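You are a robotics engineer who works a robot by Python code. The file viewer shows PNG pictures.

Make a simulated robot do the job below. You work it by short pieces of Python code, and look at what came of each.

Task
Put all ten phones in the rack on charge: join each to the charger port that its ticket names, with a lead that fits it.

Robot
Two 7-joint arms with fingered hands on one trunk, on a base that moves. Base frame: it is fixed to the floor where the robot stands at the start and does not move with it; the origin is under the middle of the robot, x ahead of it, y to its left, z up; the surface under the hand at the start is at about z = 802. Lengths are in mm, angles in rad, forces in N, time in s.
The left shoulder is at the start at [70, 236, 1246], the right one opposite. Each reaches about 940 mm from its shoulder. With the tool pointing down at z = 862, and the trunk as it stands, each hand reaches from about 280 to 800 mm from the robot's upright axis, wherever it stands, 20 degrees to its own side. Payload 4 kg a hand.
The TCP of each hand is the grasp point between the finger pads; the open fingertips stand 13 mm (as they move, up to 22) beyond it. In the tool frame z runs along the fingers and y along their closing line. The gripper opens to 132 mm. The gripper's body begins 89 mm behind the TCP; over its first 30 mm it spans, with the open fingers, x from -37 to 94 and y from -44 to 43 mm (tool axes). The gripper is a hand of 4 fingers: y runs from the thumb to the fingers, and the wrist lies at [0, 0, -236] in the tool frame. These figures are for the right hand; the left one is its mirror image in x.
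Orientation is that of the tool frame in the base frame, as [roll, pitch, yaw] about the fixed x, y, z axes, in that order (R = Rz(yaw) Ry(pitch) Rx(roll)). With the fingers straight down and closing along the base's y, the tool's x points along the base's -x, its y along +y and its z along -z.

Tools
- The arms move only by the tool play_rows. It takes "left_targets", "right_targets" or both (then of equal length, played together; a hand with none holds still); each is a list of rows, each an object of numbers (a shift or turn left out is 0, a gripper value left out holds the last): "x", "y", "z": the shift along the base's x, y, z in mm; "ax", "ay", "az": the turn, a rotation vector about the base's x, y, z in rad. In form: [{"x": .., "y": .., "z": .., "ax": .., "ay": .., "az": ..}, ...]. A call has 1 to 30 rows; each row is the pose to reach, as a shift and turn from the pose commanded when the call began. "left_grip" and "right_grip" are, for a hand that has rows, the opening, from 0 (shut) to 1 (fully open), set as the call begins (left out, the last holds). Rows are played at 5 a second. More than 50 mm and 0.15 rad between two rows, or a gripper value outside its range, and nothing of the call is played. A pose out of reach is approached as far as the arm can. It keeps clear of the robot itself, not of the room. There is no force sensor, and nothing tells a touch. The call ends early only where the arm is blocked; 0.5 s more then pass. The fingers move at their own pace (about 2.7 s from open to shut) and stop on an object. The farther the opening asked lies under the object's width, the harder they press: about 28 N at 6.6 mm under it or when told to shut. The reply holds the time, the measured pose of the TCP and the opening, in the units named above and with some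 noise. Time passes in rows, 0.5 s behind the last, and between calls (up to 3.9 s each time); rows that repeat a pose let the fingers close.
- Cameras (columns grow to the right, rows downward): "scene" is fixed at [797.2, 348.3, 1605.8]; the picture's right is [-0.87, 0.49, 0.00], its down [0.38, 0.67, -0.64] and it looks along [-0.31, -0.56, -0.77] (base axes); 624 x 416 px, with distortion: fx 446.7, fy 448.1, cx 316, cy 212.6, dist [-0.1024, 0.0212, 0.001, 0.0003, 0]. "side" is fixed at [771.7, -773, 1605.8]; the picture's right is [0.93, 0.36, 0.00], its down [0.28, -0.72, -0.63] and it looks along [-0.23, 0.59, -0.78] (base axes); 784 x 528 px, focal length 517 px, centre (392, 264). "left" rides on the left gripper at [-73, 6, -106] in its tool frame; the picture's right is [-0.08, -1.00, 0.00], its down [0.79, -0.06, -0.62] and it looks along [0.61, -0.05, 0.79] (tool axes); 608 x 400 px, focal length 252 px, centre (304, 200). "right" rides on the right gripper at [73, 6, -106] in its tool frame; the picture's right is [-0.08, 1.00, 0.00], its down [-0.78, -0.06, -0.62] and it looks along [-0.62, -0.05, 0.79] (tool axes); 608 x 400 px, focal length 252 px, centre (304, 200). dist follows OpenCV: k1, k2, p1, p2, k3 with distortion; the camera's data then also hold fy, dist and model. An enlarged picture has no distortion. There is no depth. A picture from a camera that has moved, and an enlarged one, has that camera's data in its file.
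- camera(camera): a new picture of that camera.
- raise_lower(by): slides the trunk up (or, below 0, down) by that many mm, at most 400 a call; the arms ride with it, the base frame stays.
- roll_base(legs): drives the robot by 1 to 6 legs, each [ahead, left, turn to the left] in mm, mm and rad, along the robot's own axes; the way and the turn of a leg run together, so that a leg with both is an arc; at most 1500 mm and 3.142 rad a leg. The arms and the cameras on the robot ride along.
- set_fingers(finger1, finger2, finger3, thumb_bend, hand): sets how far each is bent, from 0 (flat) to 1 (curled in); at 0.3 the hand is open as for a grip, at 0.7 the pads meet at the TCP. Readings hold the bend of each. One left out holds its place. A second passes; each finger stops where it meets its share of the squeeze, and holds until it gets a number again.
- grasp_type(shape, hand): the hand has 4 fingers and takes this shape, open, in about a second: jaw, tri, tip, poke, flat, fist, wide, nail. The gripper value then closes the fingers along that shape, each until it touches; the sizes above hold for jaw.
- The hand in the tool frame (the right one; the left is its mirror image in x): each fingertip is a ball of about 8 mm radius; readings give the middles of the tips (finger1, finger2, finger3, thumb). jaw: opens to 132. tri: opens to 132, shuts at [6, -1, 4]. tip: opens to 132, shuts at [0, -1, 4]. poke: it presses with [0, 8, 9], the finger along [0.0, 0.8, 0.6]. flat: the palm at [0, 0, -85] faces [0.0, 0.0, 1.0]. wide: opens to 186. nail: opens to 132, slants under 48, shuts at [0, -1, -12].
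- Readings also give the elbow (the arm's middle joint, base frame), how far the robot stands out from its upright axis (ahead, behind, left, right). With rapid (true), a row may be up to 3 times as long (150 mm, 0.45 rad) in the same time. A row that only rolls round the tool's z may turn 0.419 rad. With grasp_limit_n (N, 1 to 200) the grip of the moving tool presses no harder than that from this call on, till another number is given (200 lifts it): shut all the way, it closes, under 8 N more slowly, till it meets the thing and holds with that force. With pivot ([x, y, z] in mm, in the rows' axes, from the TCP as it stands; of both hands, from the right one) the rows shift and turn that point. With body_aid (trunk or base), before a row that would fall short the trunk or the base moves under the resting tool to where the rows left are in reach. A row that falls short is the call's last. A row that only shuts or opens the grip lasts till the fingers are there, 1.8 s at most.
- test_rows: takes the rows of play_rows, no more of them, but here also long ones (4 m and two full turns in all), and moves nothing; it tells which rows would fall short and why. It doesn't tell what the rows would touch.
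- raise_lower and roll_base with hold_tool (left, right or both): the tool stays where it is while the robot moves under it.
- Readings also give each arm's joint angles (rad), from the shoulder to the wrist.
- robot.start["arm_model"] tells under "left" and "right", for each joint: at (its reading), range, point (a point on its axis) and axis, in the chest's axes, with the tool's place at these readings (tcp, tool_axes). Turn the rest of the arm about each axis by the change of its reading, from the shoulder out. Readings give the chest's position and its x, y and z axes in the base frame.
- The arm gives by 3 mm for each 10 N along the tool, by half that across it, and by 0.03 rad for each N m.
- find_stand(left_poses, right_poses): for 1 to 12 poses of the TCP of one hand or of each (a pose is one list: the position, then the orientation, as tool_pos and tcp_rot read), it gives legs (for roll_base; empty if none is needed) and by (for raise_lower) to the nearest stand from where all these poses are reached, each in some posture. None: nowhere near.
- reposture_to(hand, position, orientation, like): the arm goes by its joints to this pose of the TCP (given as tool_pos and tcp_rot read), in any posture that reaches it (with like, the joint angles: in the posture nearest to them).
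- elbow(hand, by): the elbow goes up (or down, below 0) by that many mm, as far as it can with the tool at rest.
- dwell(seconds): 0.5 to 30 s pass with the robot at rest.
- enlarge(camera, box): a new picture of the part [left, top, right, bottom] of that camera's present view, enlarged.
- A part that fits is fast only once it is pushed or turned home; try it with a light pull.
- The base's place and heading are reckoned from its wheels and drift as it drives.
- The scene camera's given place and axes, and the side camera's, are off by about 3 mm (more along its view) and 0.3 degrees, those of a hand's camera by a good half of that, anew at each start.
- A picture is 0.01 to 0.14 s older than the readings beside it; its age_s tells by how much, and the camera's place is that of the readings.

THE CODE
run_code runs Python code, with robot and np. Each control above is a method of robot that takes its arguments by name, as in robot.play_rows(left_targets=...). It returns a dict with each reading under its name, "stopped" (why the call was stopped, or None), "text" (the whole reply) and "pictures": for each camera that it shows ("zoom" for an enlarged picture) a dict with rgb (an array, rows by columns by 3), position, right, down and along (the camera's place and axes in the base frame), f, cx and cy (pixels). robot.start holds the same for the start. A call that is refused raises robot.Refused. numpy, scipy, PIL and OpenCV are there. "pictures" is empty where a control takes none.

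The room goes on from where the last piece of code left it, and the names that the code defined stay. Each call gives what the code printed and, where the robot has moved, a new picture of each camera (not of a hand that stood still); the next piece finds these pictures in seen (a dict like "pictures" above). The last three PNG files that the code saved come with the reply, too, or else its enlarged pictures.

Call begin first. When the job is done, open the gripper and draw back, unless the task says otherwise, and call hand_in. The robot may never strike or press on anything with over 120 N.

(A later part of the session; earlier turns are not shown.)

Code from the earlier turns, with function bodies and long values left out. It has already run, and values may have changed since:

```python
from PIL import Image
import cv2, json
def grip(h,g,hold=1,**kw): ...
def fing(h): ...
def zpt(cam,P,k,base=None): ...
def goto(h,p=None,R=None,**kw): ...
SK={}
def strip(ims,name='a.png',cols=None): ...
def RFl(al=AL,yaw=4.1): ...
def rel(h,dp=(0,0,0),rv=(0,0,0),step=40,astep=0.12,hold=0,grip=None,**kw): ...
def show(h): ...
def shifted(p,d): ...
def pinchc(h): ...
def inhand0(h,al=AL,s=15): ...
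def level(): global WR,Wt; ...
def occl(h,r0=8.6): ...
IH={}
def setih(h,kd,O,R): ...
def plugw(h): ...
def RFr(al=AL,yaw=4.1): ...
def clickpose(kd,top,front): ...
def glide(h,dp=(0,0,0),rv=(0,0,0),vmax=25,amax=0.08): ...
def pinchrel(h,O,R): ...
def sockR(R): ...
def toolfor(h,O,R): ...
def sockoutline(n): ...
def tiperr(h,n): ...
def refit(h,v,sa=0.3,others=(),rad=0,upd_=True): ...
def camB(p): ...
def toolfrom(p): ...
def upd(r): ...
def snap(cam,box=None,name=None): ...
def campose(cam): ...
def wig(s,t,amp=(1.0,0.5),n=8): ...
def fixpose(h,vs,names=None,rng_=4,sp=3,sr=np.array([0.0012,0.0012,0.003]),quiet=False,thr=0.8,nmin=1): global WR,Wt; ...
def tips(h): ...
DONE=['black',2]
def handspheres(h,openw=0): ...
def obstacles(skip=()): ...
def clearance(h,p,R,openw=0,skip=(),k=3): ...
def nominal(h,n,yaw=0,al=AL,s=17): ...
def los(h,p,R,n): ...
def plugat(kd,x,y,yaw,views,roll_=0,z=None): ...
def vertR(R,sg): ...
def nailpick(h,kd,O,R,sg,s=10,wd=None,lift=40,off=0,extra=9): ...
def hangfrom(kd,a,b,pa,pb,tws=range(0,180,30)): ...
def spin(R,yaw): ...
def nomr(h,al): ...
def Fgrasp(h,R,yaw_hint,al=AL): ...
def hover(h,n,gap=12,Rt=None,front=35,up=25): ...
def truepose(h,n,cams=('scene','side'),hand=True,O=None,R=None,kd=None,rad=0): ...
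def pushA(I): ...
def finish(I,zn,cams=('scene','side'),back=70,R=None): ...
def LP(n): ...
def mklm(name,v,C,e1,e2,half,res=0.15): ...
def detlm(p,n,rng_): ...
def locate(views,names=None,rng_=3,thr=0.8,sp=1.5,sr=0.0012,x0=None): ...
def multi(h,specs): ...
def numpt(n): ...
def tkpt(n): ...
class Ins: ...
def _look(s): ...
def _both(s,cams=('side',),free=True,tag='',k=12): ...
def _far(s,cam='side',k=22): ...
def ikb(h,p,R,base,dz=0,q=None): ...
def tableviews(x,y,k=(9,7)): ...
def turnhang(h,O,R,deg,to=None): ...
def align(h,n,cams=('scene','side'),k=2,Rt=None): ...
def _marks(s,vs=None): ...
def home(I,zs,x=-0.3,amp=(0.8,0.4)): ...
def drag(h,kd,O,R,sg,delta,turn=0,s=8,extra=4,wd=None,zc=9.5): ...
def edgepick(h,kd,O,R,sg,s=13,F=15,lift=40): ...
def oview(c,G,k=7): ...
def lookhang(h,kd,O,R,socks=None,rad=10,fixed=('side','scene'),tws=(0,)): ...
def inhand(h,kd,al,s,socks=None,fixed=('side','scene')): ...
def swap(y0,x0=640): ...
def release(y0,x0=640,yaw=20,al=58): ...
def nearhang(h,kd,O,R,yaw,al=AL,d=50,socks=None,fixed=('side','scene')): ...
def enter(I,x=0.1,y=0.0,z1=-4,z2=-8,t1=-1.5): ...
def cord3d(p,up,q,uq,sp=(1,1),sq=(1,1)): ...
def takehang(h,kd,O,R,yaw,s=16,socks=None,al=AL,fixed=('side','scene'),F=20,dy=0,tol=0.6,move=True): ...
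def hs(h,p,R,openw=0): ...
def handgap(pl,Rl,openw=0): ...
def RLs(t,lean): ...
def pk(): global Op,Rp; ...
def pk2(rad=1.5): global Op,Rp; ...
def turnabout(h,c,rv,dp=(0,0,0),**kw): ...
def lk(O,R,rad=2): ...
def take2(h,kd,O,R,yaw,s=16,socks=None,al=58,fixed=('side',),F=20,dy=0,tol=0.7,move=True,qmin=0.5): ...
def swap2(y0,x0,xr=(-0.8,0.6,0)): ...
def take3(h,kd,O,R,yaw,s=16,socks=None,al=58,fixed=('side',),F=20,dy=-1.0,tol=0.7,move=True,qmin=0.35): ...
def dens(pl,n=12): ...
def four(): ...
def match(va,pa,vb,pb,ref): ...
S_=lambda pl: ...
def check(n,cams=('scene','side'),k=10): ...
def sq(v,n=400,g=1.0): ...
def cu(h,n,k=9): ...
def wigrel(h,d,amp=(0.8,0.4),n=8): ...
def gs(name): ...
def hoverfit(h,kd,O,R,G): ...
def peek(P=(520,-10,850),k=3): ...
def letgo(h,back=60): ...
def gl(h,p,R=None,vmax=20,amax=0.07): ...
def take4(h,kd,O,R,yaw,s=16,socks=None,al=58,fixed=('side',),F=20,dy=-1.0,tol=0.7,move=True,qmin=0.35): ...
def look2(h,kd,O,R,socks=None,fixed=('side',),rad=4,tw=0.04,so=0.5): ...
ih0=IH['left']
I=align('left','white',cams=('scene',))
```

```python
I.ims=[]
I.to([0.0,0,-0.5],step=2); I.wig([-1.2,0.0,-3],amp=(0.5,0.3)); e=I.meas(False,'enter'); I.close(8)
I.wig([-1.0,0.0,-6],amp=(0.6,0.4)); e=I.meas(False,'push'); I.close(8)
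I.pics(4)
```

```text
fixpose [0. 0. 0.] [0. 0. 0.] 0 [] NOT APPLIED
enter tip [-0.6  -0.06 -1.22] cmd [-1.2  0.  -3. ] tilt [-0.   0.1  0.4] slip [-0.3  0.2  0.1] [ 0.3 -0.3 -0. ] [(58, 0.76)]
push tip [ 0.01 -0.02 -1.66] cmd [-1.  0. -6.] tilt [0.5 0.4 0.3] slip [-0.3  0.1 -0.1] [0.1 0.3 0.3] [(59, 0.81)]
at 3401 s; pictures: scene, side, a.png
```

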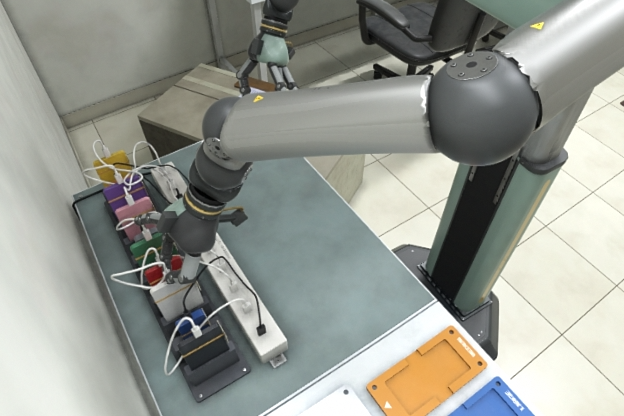

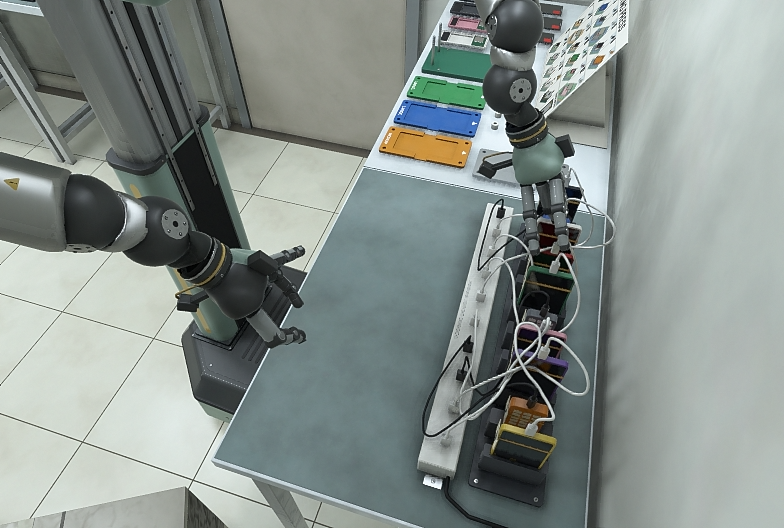

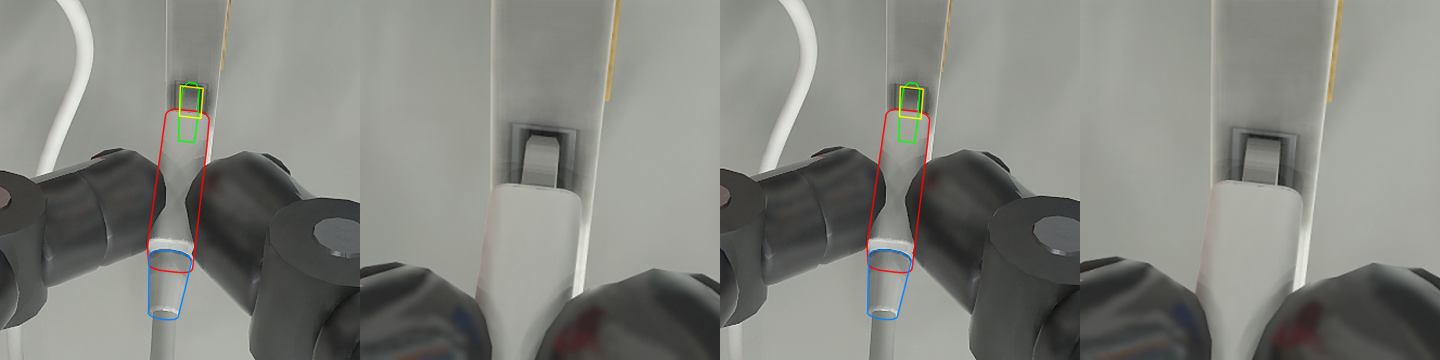

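```python
I.ims=[]
for z in (-9,-12,-14.5):
    I.wig([-0.8,0.0,z],amp=(0.7,0.4)); e=I.meas(False,'push'); I.close(8)
strip(I.ims[1::2]+[I.ims[-2]]); fing('left')
```

```text
fixpose [0. 0. 0.] [0. 0. 0.] 0 [] NOT APPLIED
push tip [-0.62 -0.75 -3.91] cmd [-0.8  0.  -9. ] tilt [0.6 0.4 0.2] slip [-0.2  0.1  0.1] [-0.   0.1  0. ] [(58, 0.76)]
fixpose [0. 0. 0.] [0. 0. 0.] 0 [] NOT APPLIED
push tip [ 0.85  0.09 -6.56] cmd [ -0.8   0.  -12. ] tilt [0.7 0.3 1. ] slip [ 0.1 -0.1  0. ] [-0.7 -0.1  0.1] [(60, 0.72)]
fixpose [0. 0. 0.] [0. 0. 0.] 0 [] NOT APPLIED
push tip [ 0.96 -0.4  -8.34] cmd [ -0.8   0.  -14.5] tilt [0.9 0.3 1.5] slip [ 0.6 -0.4  0.1] [-0.5 -0.   0.2] [(61, 0.74)]
left fingers w 102.3 bend [0.0, 0.71, 0.0, 0.68] tips [[-23.2, 104.0, -13.2], [0.1, 7.4, 3.7], [23.2, 102.6, -14.2], [-0.3, -10.0, 1.2]] t 3407.4
at 3407 s; pictures: scene, left, side, a.png
```

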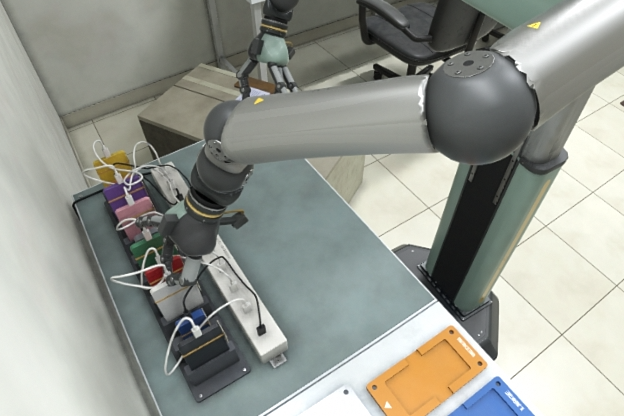

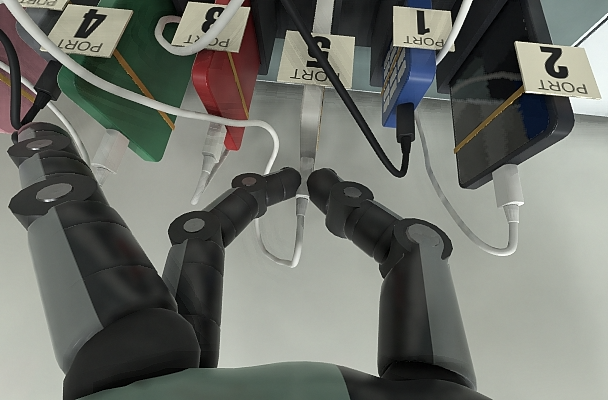

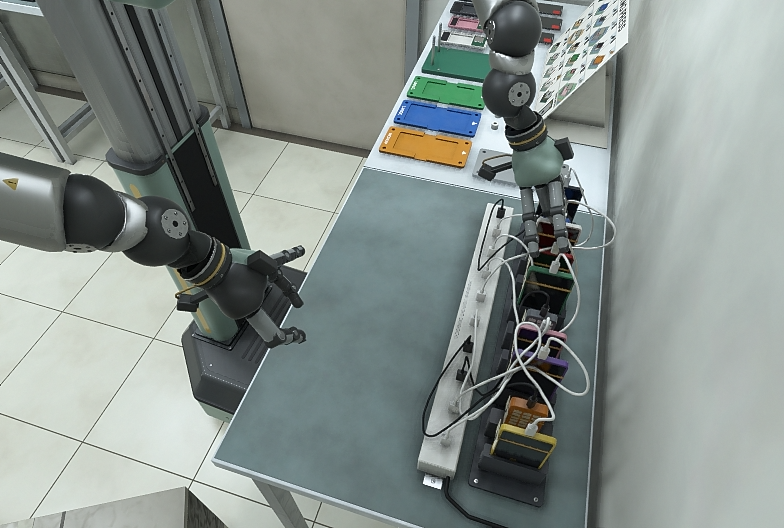

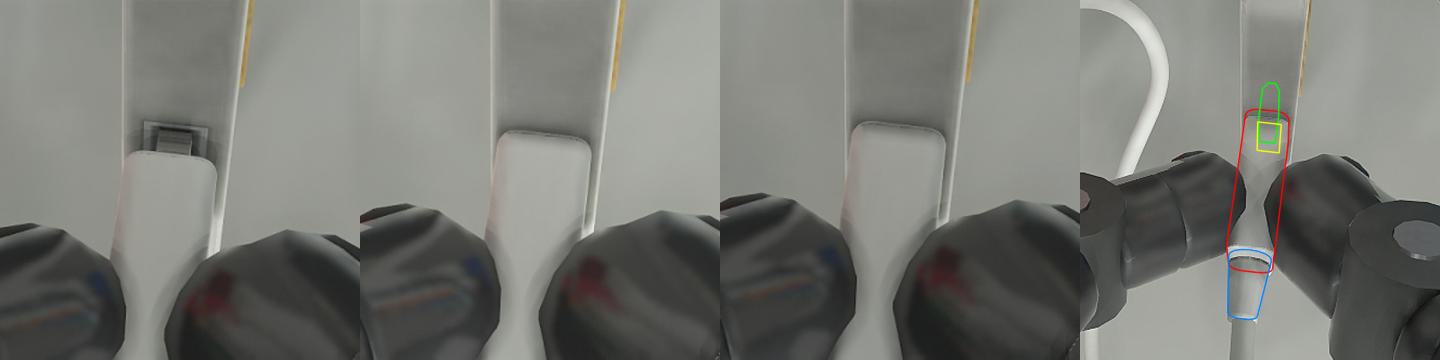

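```python
I.b=[b-np.array([-0.8,0,0]) for b in I.b]
O=finish(I,-8.3,cams=('scene',)); show('left'); print(DONE)
strip([cu('left','white'),sq(zpt('left',SK['green']+[0,0,6],9),360,1.2),sq(zpt('left',SK['red']+[0,0,6],9),360,1.2),sq(zpt('left',SK['black']+[0,0,6],9),360,1.0)])
```

```text
light pull: hand rose 4.1
left fingers w 114.8 bend [0.0, 0.63, 0.0, 0.61] tips [[-23.2, 104.0, -13.2], [0.7, 20.6, 4.8], [23.5, 103.8, -14.1], [0.2, -23.4, 3.1]] t 3412.4
fixpose [0. 0. 0.] [0. 0. 0.] 0 [] NOT APPLIED
tip [-0.34 -0.22 -6.31] front [-0.35 -0.12  0.18] tilt [ 0.1 -0.9  1.2] [(98, 0.56), (84, 0.79)]
left pos [ 747.   -96.2 1041.8] z [ 0.53 -0.05 -0.84] x [0.85 0.05 0.53] w 114.8 q [ 1.41  0.27 -1.78  1.52 -1.03 -0.64  1.16] elb [ 517.  186. 1394.] t 3415.8
['black', 2, 1, 'blue', 8, 'grey', 6, 'pink', 7, 'orange', 10, 'purple', 9, 'yellow', 3, 'red', 4, 'green', 5, 'white']
at 3416 s; pictures: scene, left, side, a.png
```

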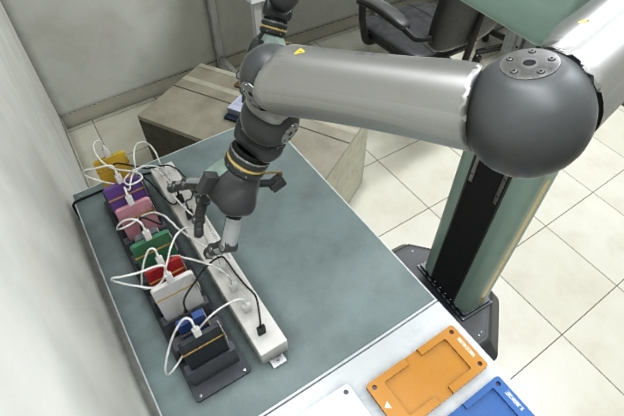

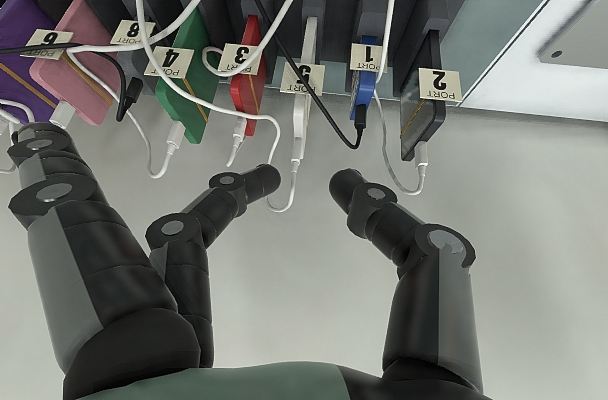

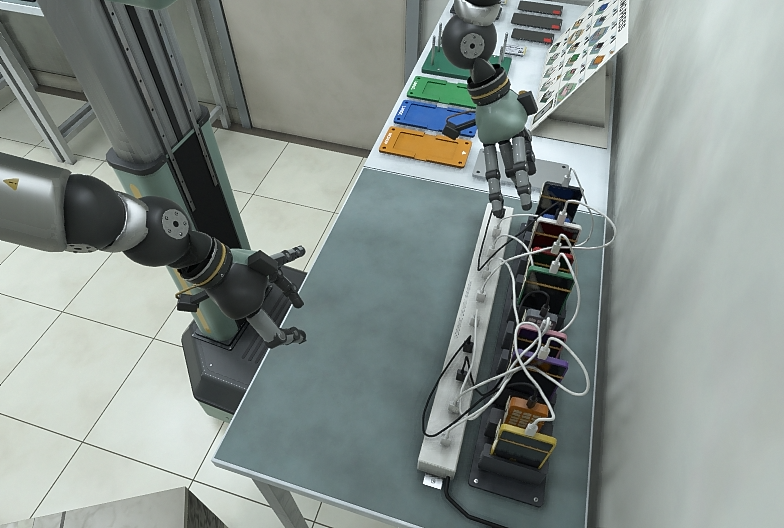

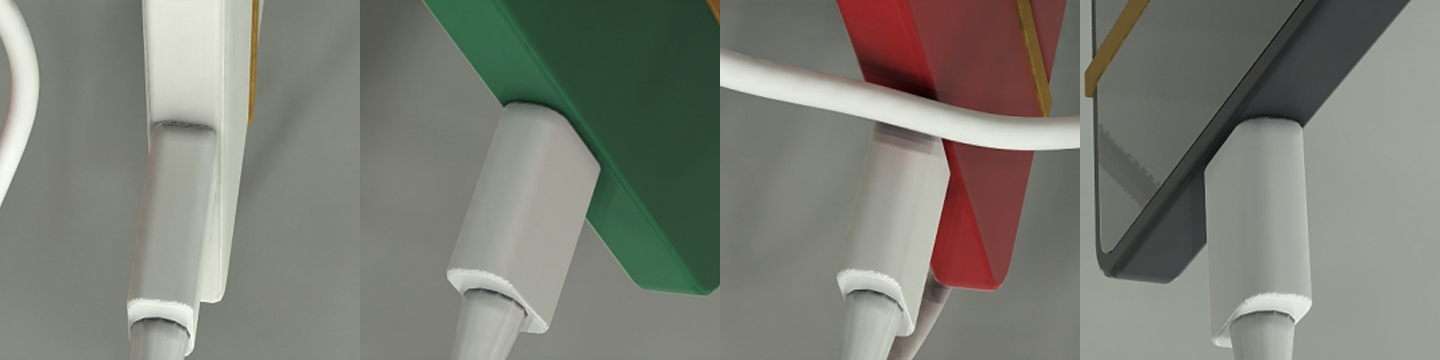

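```python
rel('left',(-70,20,70),step=25)
r=goto('left',[600,150,1140],RFl(58,-30),step=35,astep=0.12,grip=0.6,grasp_limit_n=200); show('left')
def lab(im,t):
    im=im.copy(); cv2.putText(im,str(t),(6,20),0,0.65,(255,255,0),2); return im
def up(h,P,k,g=1.0,n=300): return cv2.rotate(sq(zpt(h,P,k),n,g),cv2.ROTATE_180)
PHN=['black','blue','white','red','green','grey','pink','purple','orange','yellow']
sv={}; sp_={}
grip('right',0.7,hold=6)
for y,idx in((-30,(0,1)),(-135,(2,3)),(-245,(4,5)),(-350,(6,7)),(-455,(8,9))):
    x=595-0.071*(y+30)
    r=goto('right',[x,y,950],RFr(58,4),step=30,astep=0.1,hold=2)
    if not r['ok']: break
    for i in idx: sv[i]=lab(up('right',SK[PHN[i]]+[0,0,8],11,0.7 if PHN[i] in('blue','grey','orange') else 1.1),PHN[i])
    r=goto('right',[x,y,885],RFr(58,4),step=25,hold=2)
    for i in idx: sp_[i]=lab(up('right',SK[i+1]+[0,0,10],7.5,1.2),i+1)
Image.fromarray(np.vstack([np.hstack([sv[i] for i in range(k,k+5)]) for k in(0,5)])).save('a.png')
Image.fromarray(np.vstack([np.hstack([sp_[i] for i in range(k,k+5)]) for k in(0,5)])).save('b.png'); show('right')
```

```text
left pos [ 601.2  148.4 1139.8] z [ 0.46 -0.27 -0.85] x [ 0.73 -0.43  0.53] w 78.7 q [ 1.54  1.33 -1.7   2.28 -0.92 -0.31  0.3 ] elb [ 289.  454. 1444.] t 3420.6
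right pos [ 625.5 -453.   885.4] z [ 0.53  0.04 -0.85] x [-0.85 -0.06 -0.53] w 90.4 q [ 1.09  1.08 -2.02  1.74 -0.15 -0.54  0.22] elb [ 340. -642. 1358.] t 3441.1
at 3441 s; pictures: scene, right, left, side, a.png, b.png
```

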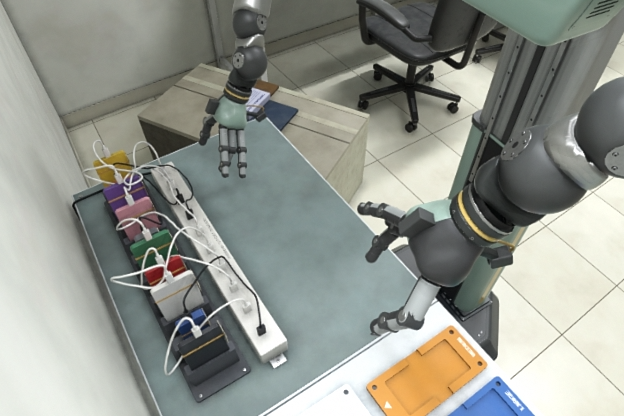

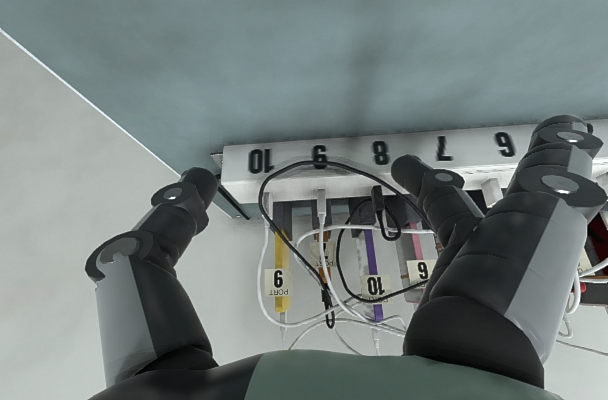

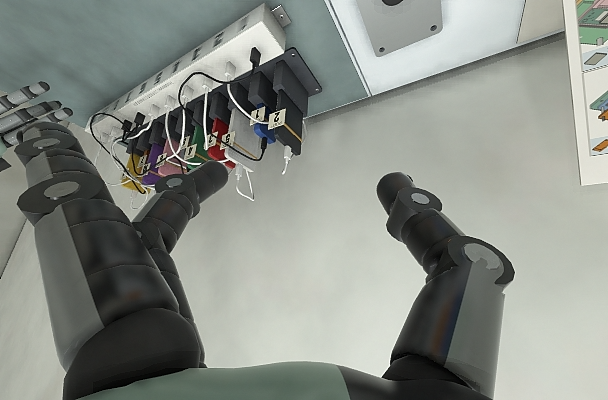

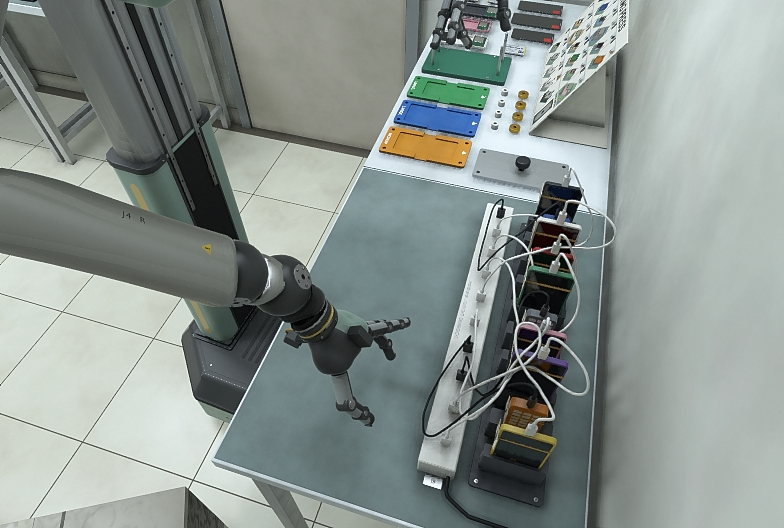

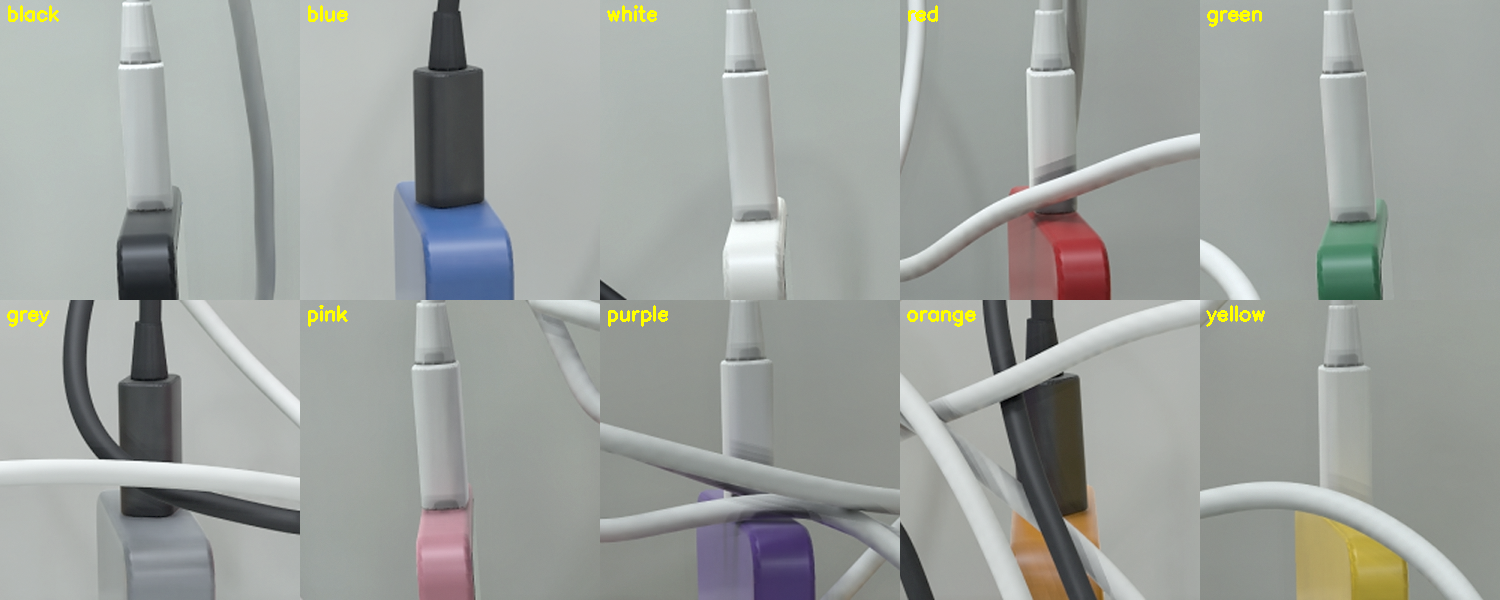

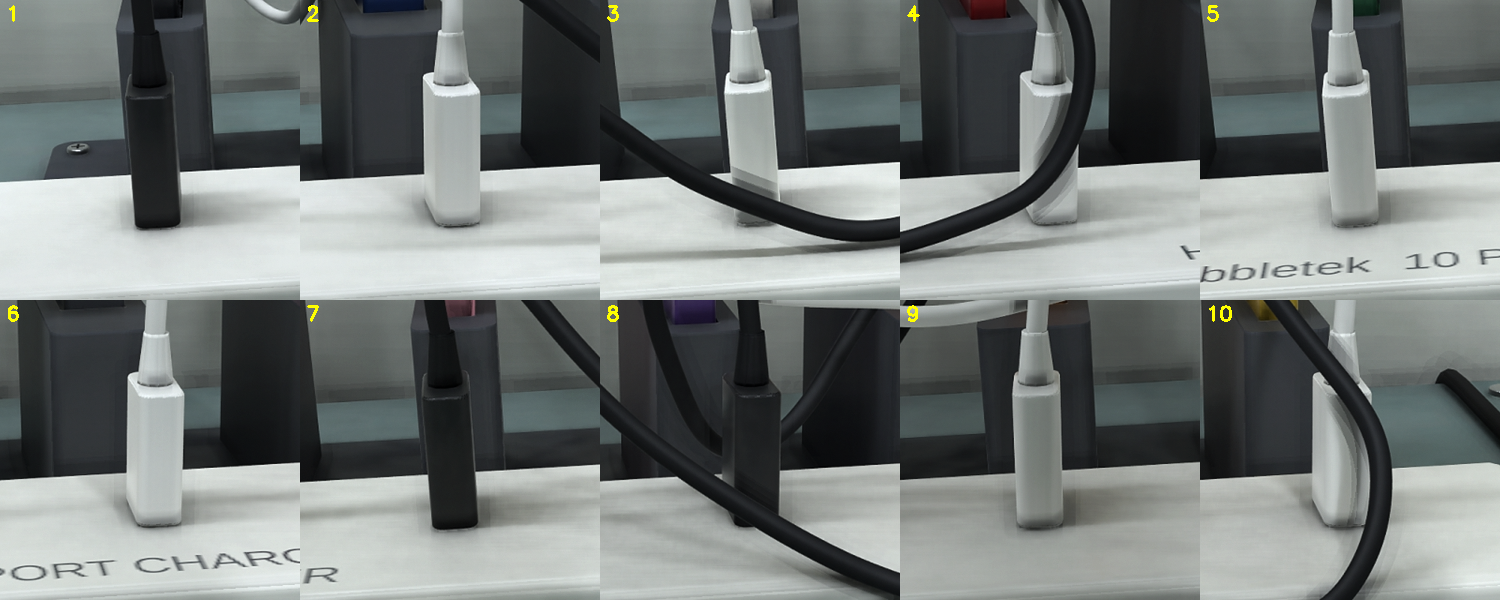

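```python
rows=[]
for P_ in ([630,-470,1000],[630,-400,1060]):
    r=goto('right',P_,RFr(58,4),step=25,hold=2)
    rows.append(np.hstack([lab(up('right',SK[k]+[0,0,8],11,0.7 if k in('grey','orange') else 1.1),k) for k in('grey','pink','purple','orange','yellow')]))
Image.fromarray(np.vstack(rows)).save('a.png')
```

```text
at 3444 s; pictures: scene, right, side, a.png
```

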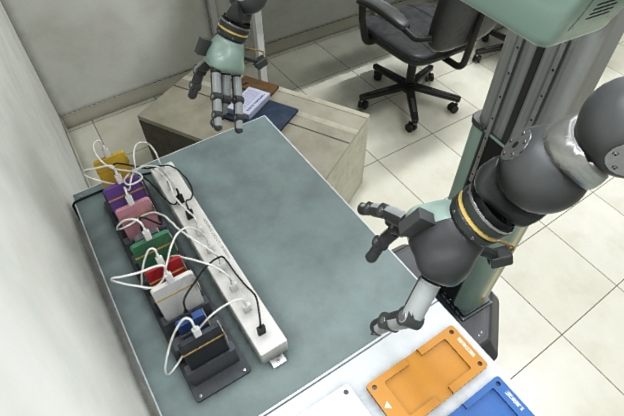

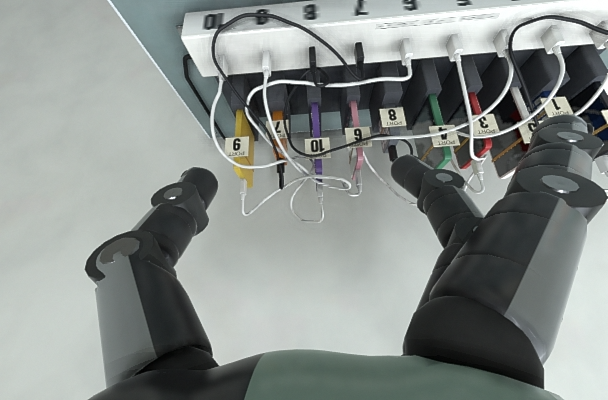

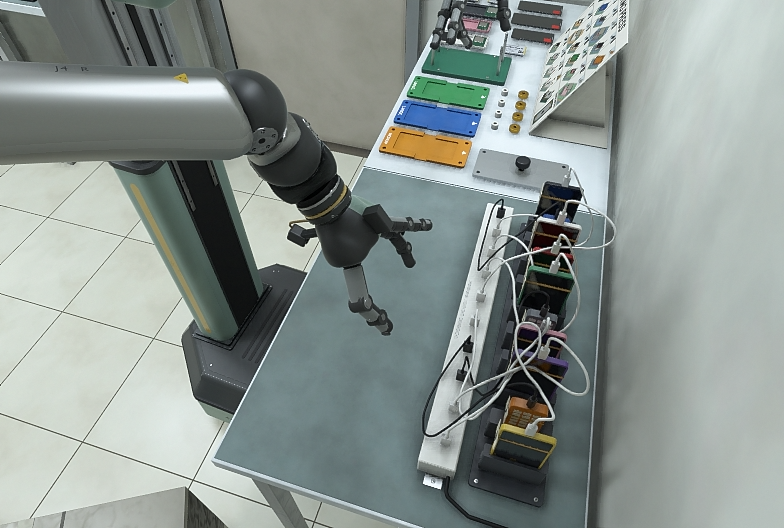

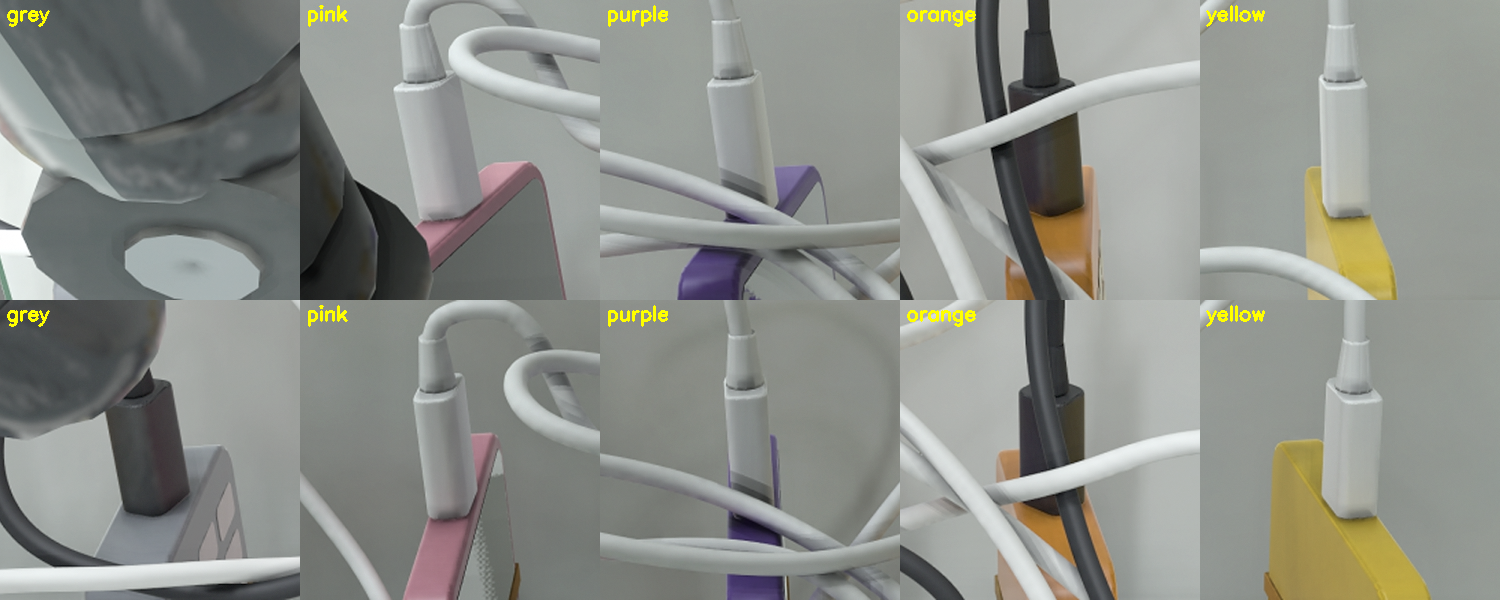

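```python
try:
    goto('right',[560,-430,1100],RFr(58,10),grip=1.0)
except Exception as e:
    print('err',e)
try:
    grip('left',1.0,hold=6)
except Exception as e:
    print('err',e)
print(SK)
r=robot.dwell(seconds=2)
print(r['text'])
```

```text
{'black': array([813.15,   3.66, 958.52]), 'blue': array([816.99, -50.34, 924.48]), 'white': array([ 820.84, -104.31,  968.55]), 'red': array([ 824.68, -158.3 ,  950.58]), 'green': array([ 828.55, -212.24,  964.63]), 'grey': array([ 832.4 , -266.19,  920.43]), 'pink': array([ 836.29, -320.12,  956.49]), 'purple': array([ 840.14, -374.1 ,  970.55]), 'orange': array([ 843.97, -428.05,  928.43]), 'yellow': array([ 847.88, -482.04,  958.46]), 1: array([712.08,  -3.5 , 844.31]), 2: array([715.84, -57.5 , 844.31]), 3: array([ 719.77, -111.5 ,  844.41]), 4: array([ 723.66, -165.45,  844.35]), 5: array([ 727.55, -219.44,  844.34]), 6: array([ 731.44, -273.38,  844.32]), 7: array([ 735.29, -327.36,  844.32]), 8: array([ 739.15, -381.32,  844.26]), 9: array([ 742.98, -435.34,  844.23]), 10: array([ 746.9 , -489.31,  844.22])}
t: 3449.6
left_tool_pos: [604.1, 144.6, 1139.2]
left_tcp_rot: [3.137, -0.556, -0.527]
left_width: 131.8
left_shape: tip
left_bend: [0.0, 0.3, 0.01, 0.28]
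left_fingertips: [[-22.9, 102.7, -12.2], [-0.6, 74.6, 5.3], [23.0, 102.0, -12.9], [0.0, -76.1, 4.0]]
left_joint angles: [1.538, 1.33, -1.7, 2.278, -0.918, -0.307, 0.302]
left_elbow: [290.7, 453.3, 1444.9]
right_tool_pos: [561.0, -434.4, 1100.5]
right_tcp_rot: [3.138, 0.564, -2.971]
right_width: 131.4
right_shape: tip
right_bend: [0.01, 0.3, 0.0, 0.3]
right_fingertips: [[23.2, 103.2, -13.2], [-0.2, 74.0, 5.8], [-23.1, 103.8, -11.5], [-0.1, -76.1, 2.7]]
right_joint angles: [1.442, 1.503, -1.789, 2.377, -0.812, -0.562, 0.461]
right_elbow: [227.0, -690.9, 1437.1]
trunk travel left (down, up): [-933.0, 7.0]
robot x, y, heading: [106.8, -111.5, -0.004]
stands out: [553.0, 288.0, 637.0, 652.0]
chest position: [111.8, -111.2, 1452.3]
chest axes: [[1.0, -0.001, -0.0023], [0.001, 1.0, 0.0001], [0.0023, -0.0001, 1.0]]
at 3450 s; pictures: scene, right, left, side
```

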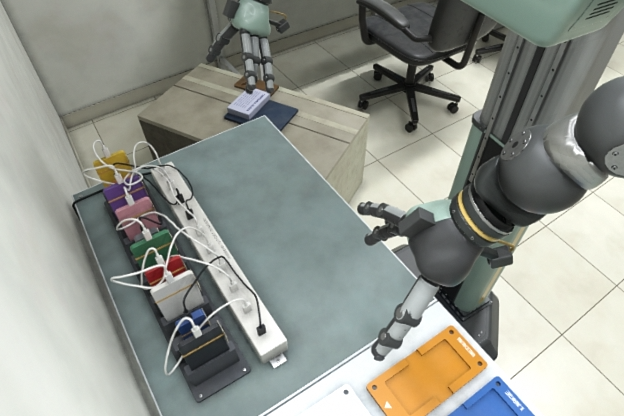

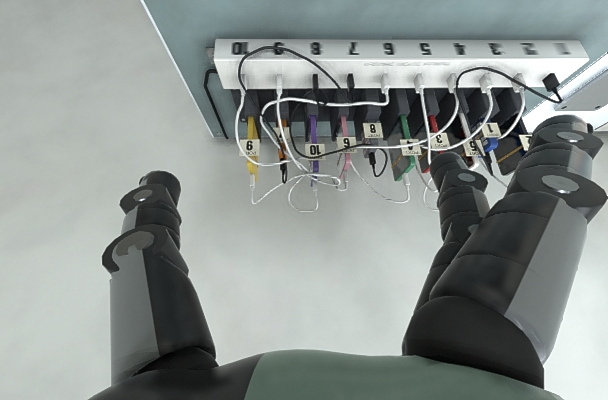

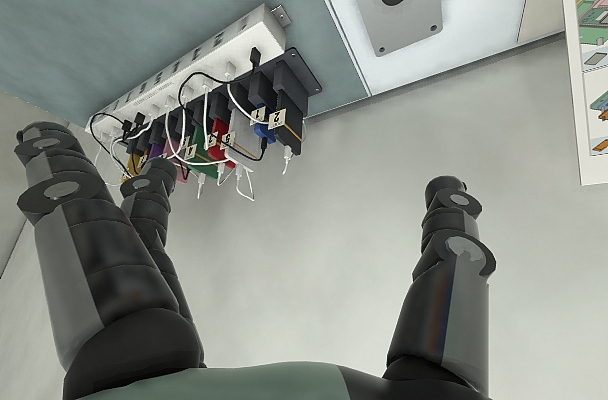

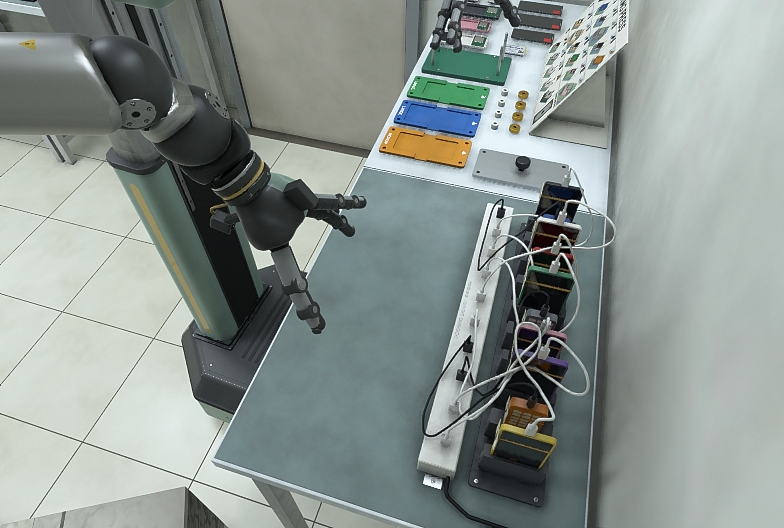

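```python
from PIL import Image
a=robot.enlarge(camera='side',box=[410,300,610,500])['pictures']['zoom']['rgb']
b=robot.enlarge(camera='side',box=[440,160,640,360])['pictures']['zoom']['rgb']
c=robot.enlarge(camera='right',box=[200,30,480,220])['pictures']['zoom']['rgb']
Image.fromarray(np.asarray(a).astype('uint8')).save('fa.png')
Image.fromarray(np.asarray(b).astype('uint8')).save('fb.png')
Image.fromarray(np.asarray(c)[::-1,::-1].astype('uint8')).save('fc.png')
```

```text
at 3450 s; pictures: fa.png, fb.png, fc.png
```

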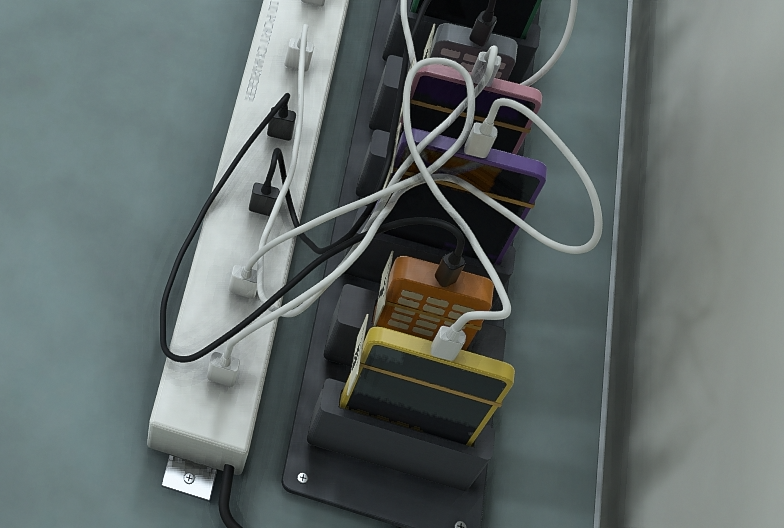

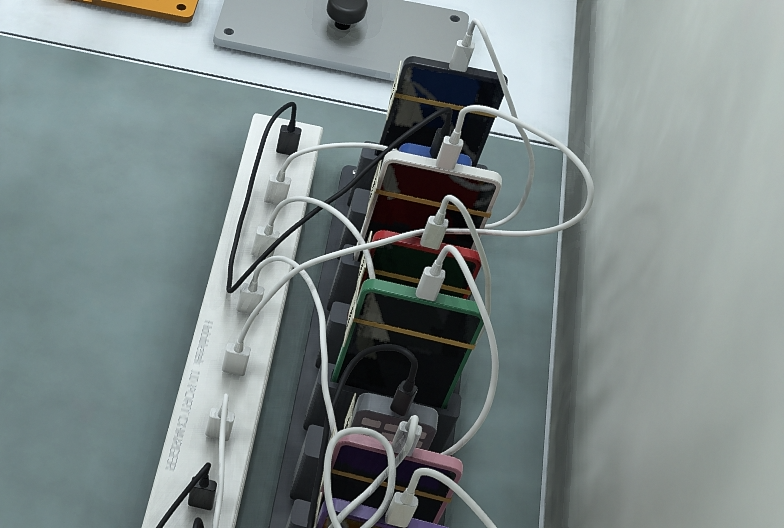

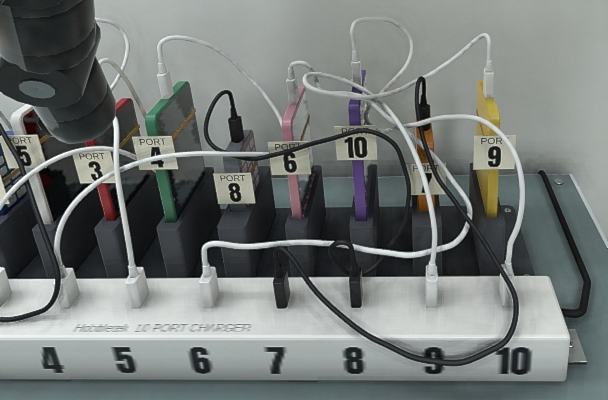

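```python
a=robot.enlarge(camera='side',box=[450,320,580,440])['pictures']['zoom']['rgb']
b=robot.enlarge(camera='scene',box=[80,130,200,230])['pictures']['zoom']['rgb']
c=robot.enlarge(camera='right',box=[225,70,365,220])['pictures']['zoom']['rgb']
def big(x,k=1.6):
    im=Image.fromarray(np.asarray(x).astype('uint8'));return im.resize((int(im.width*k),int(im.height*k)),Image.LANCZOS)
big(a).save('fa.png');big(b).save('fb.png');big(np.asarray(c)[::-1,::-1],2).save('fc.png')
```

```text
at 3450 s; pictures: fa.png, fb.png, fc.png
```

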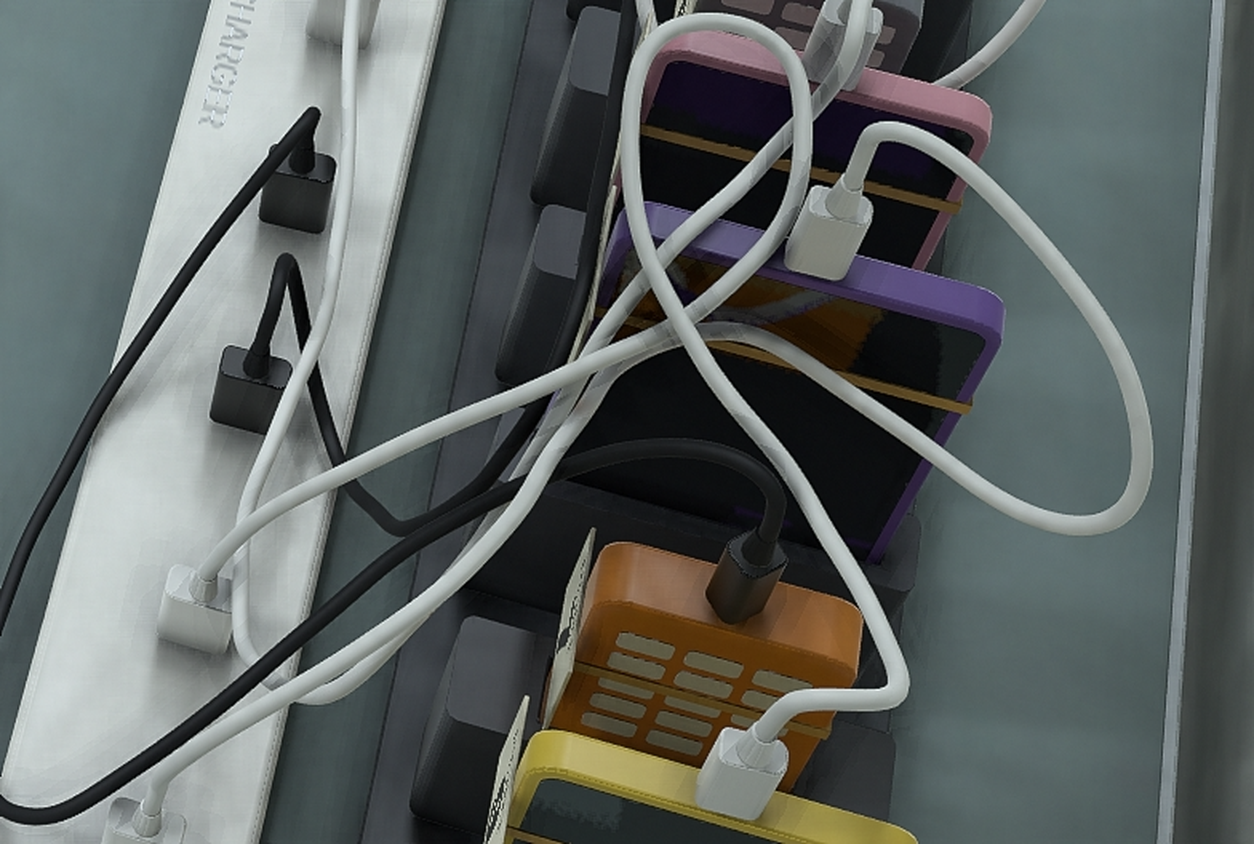

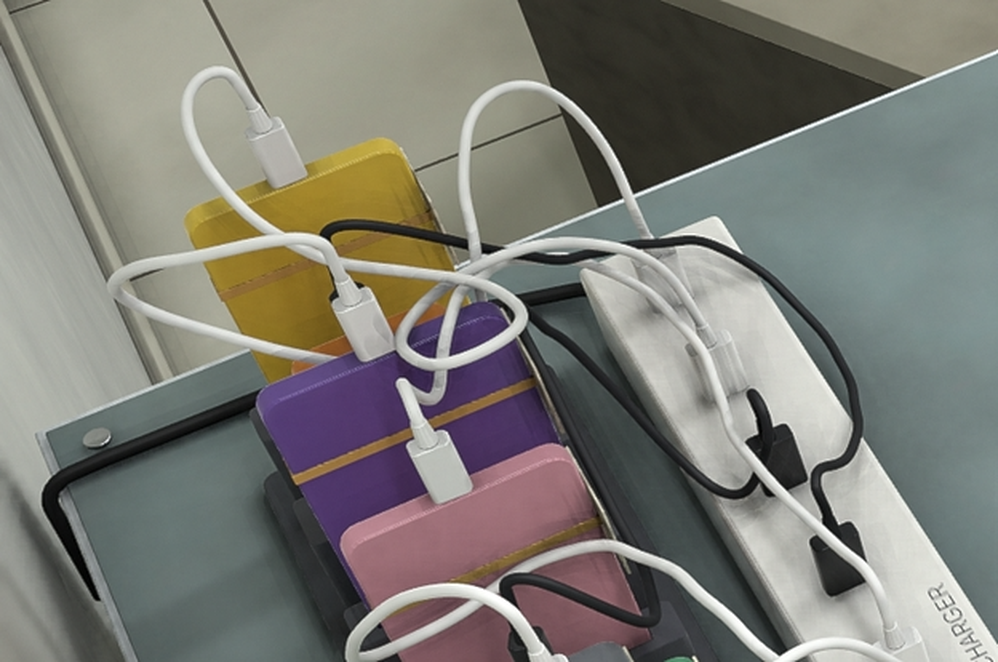

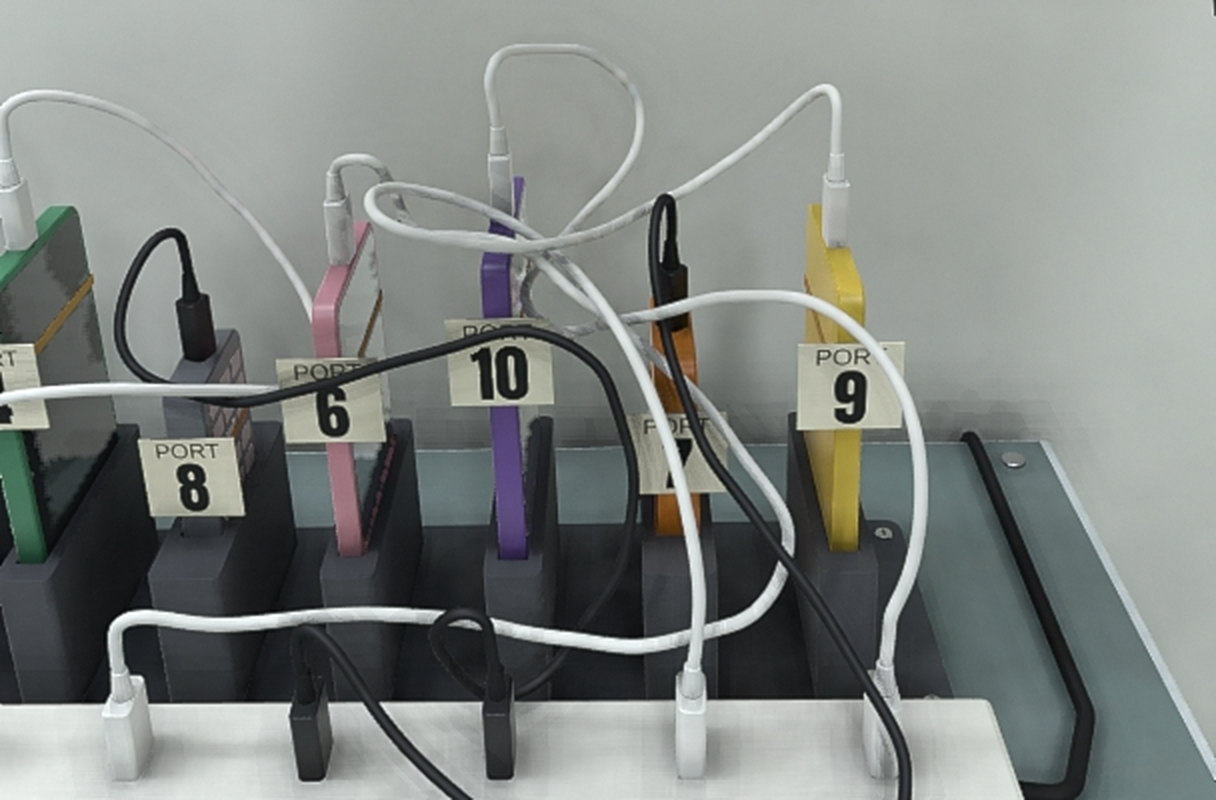

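Request:
hand_in()

```text
Handed in.
```

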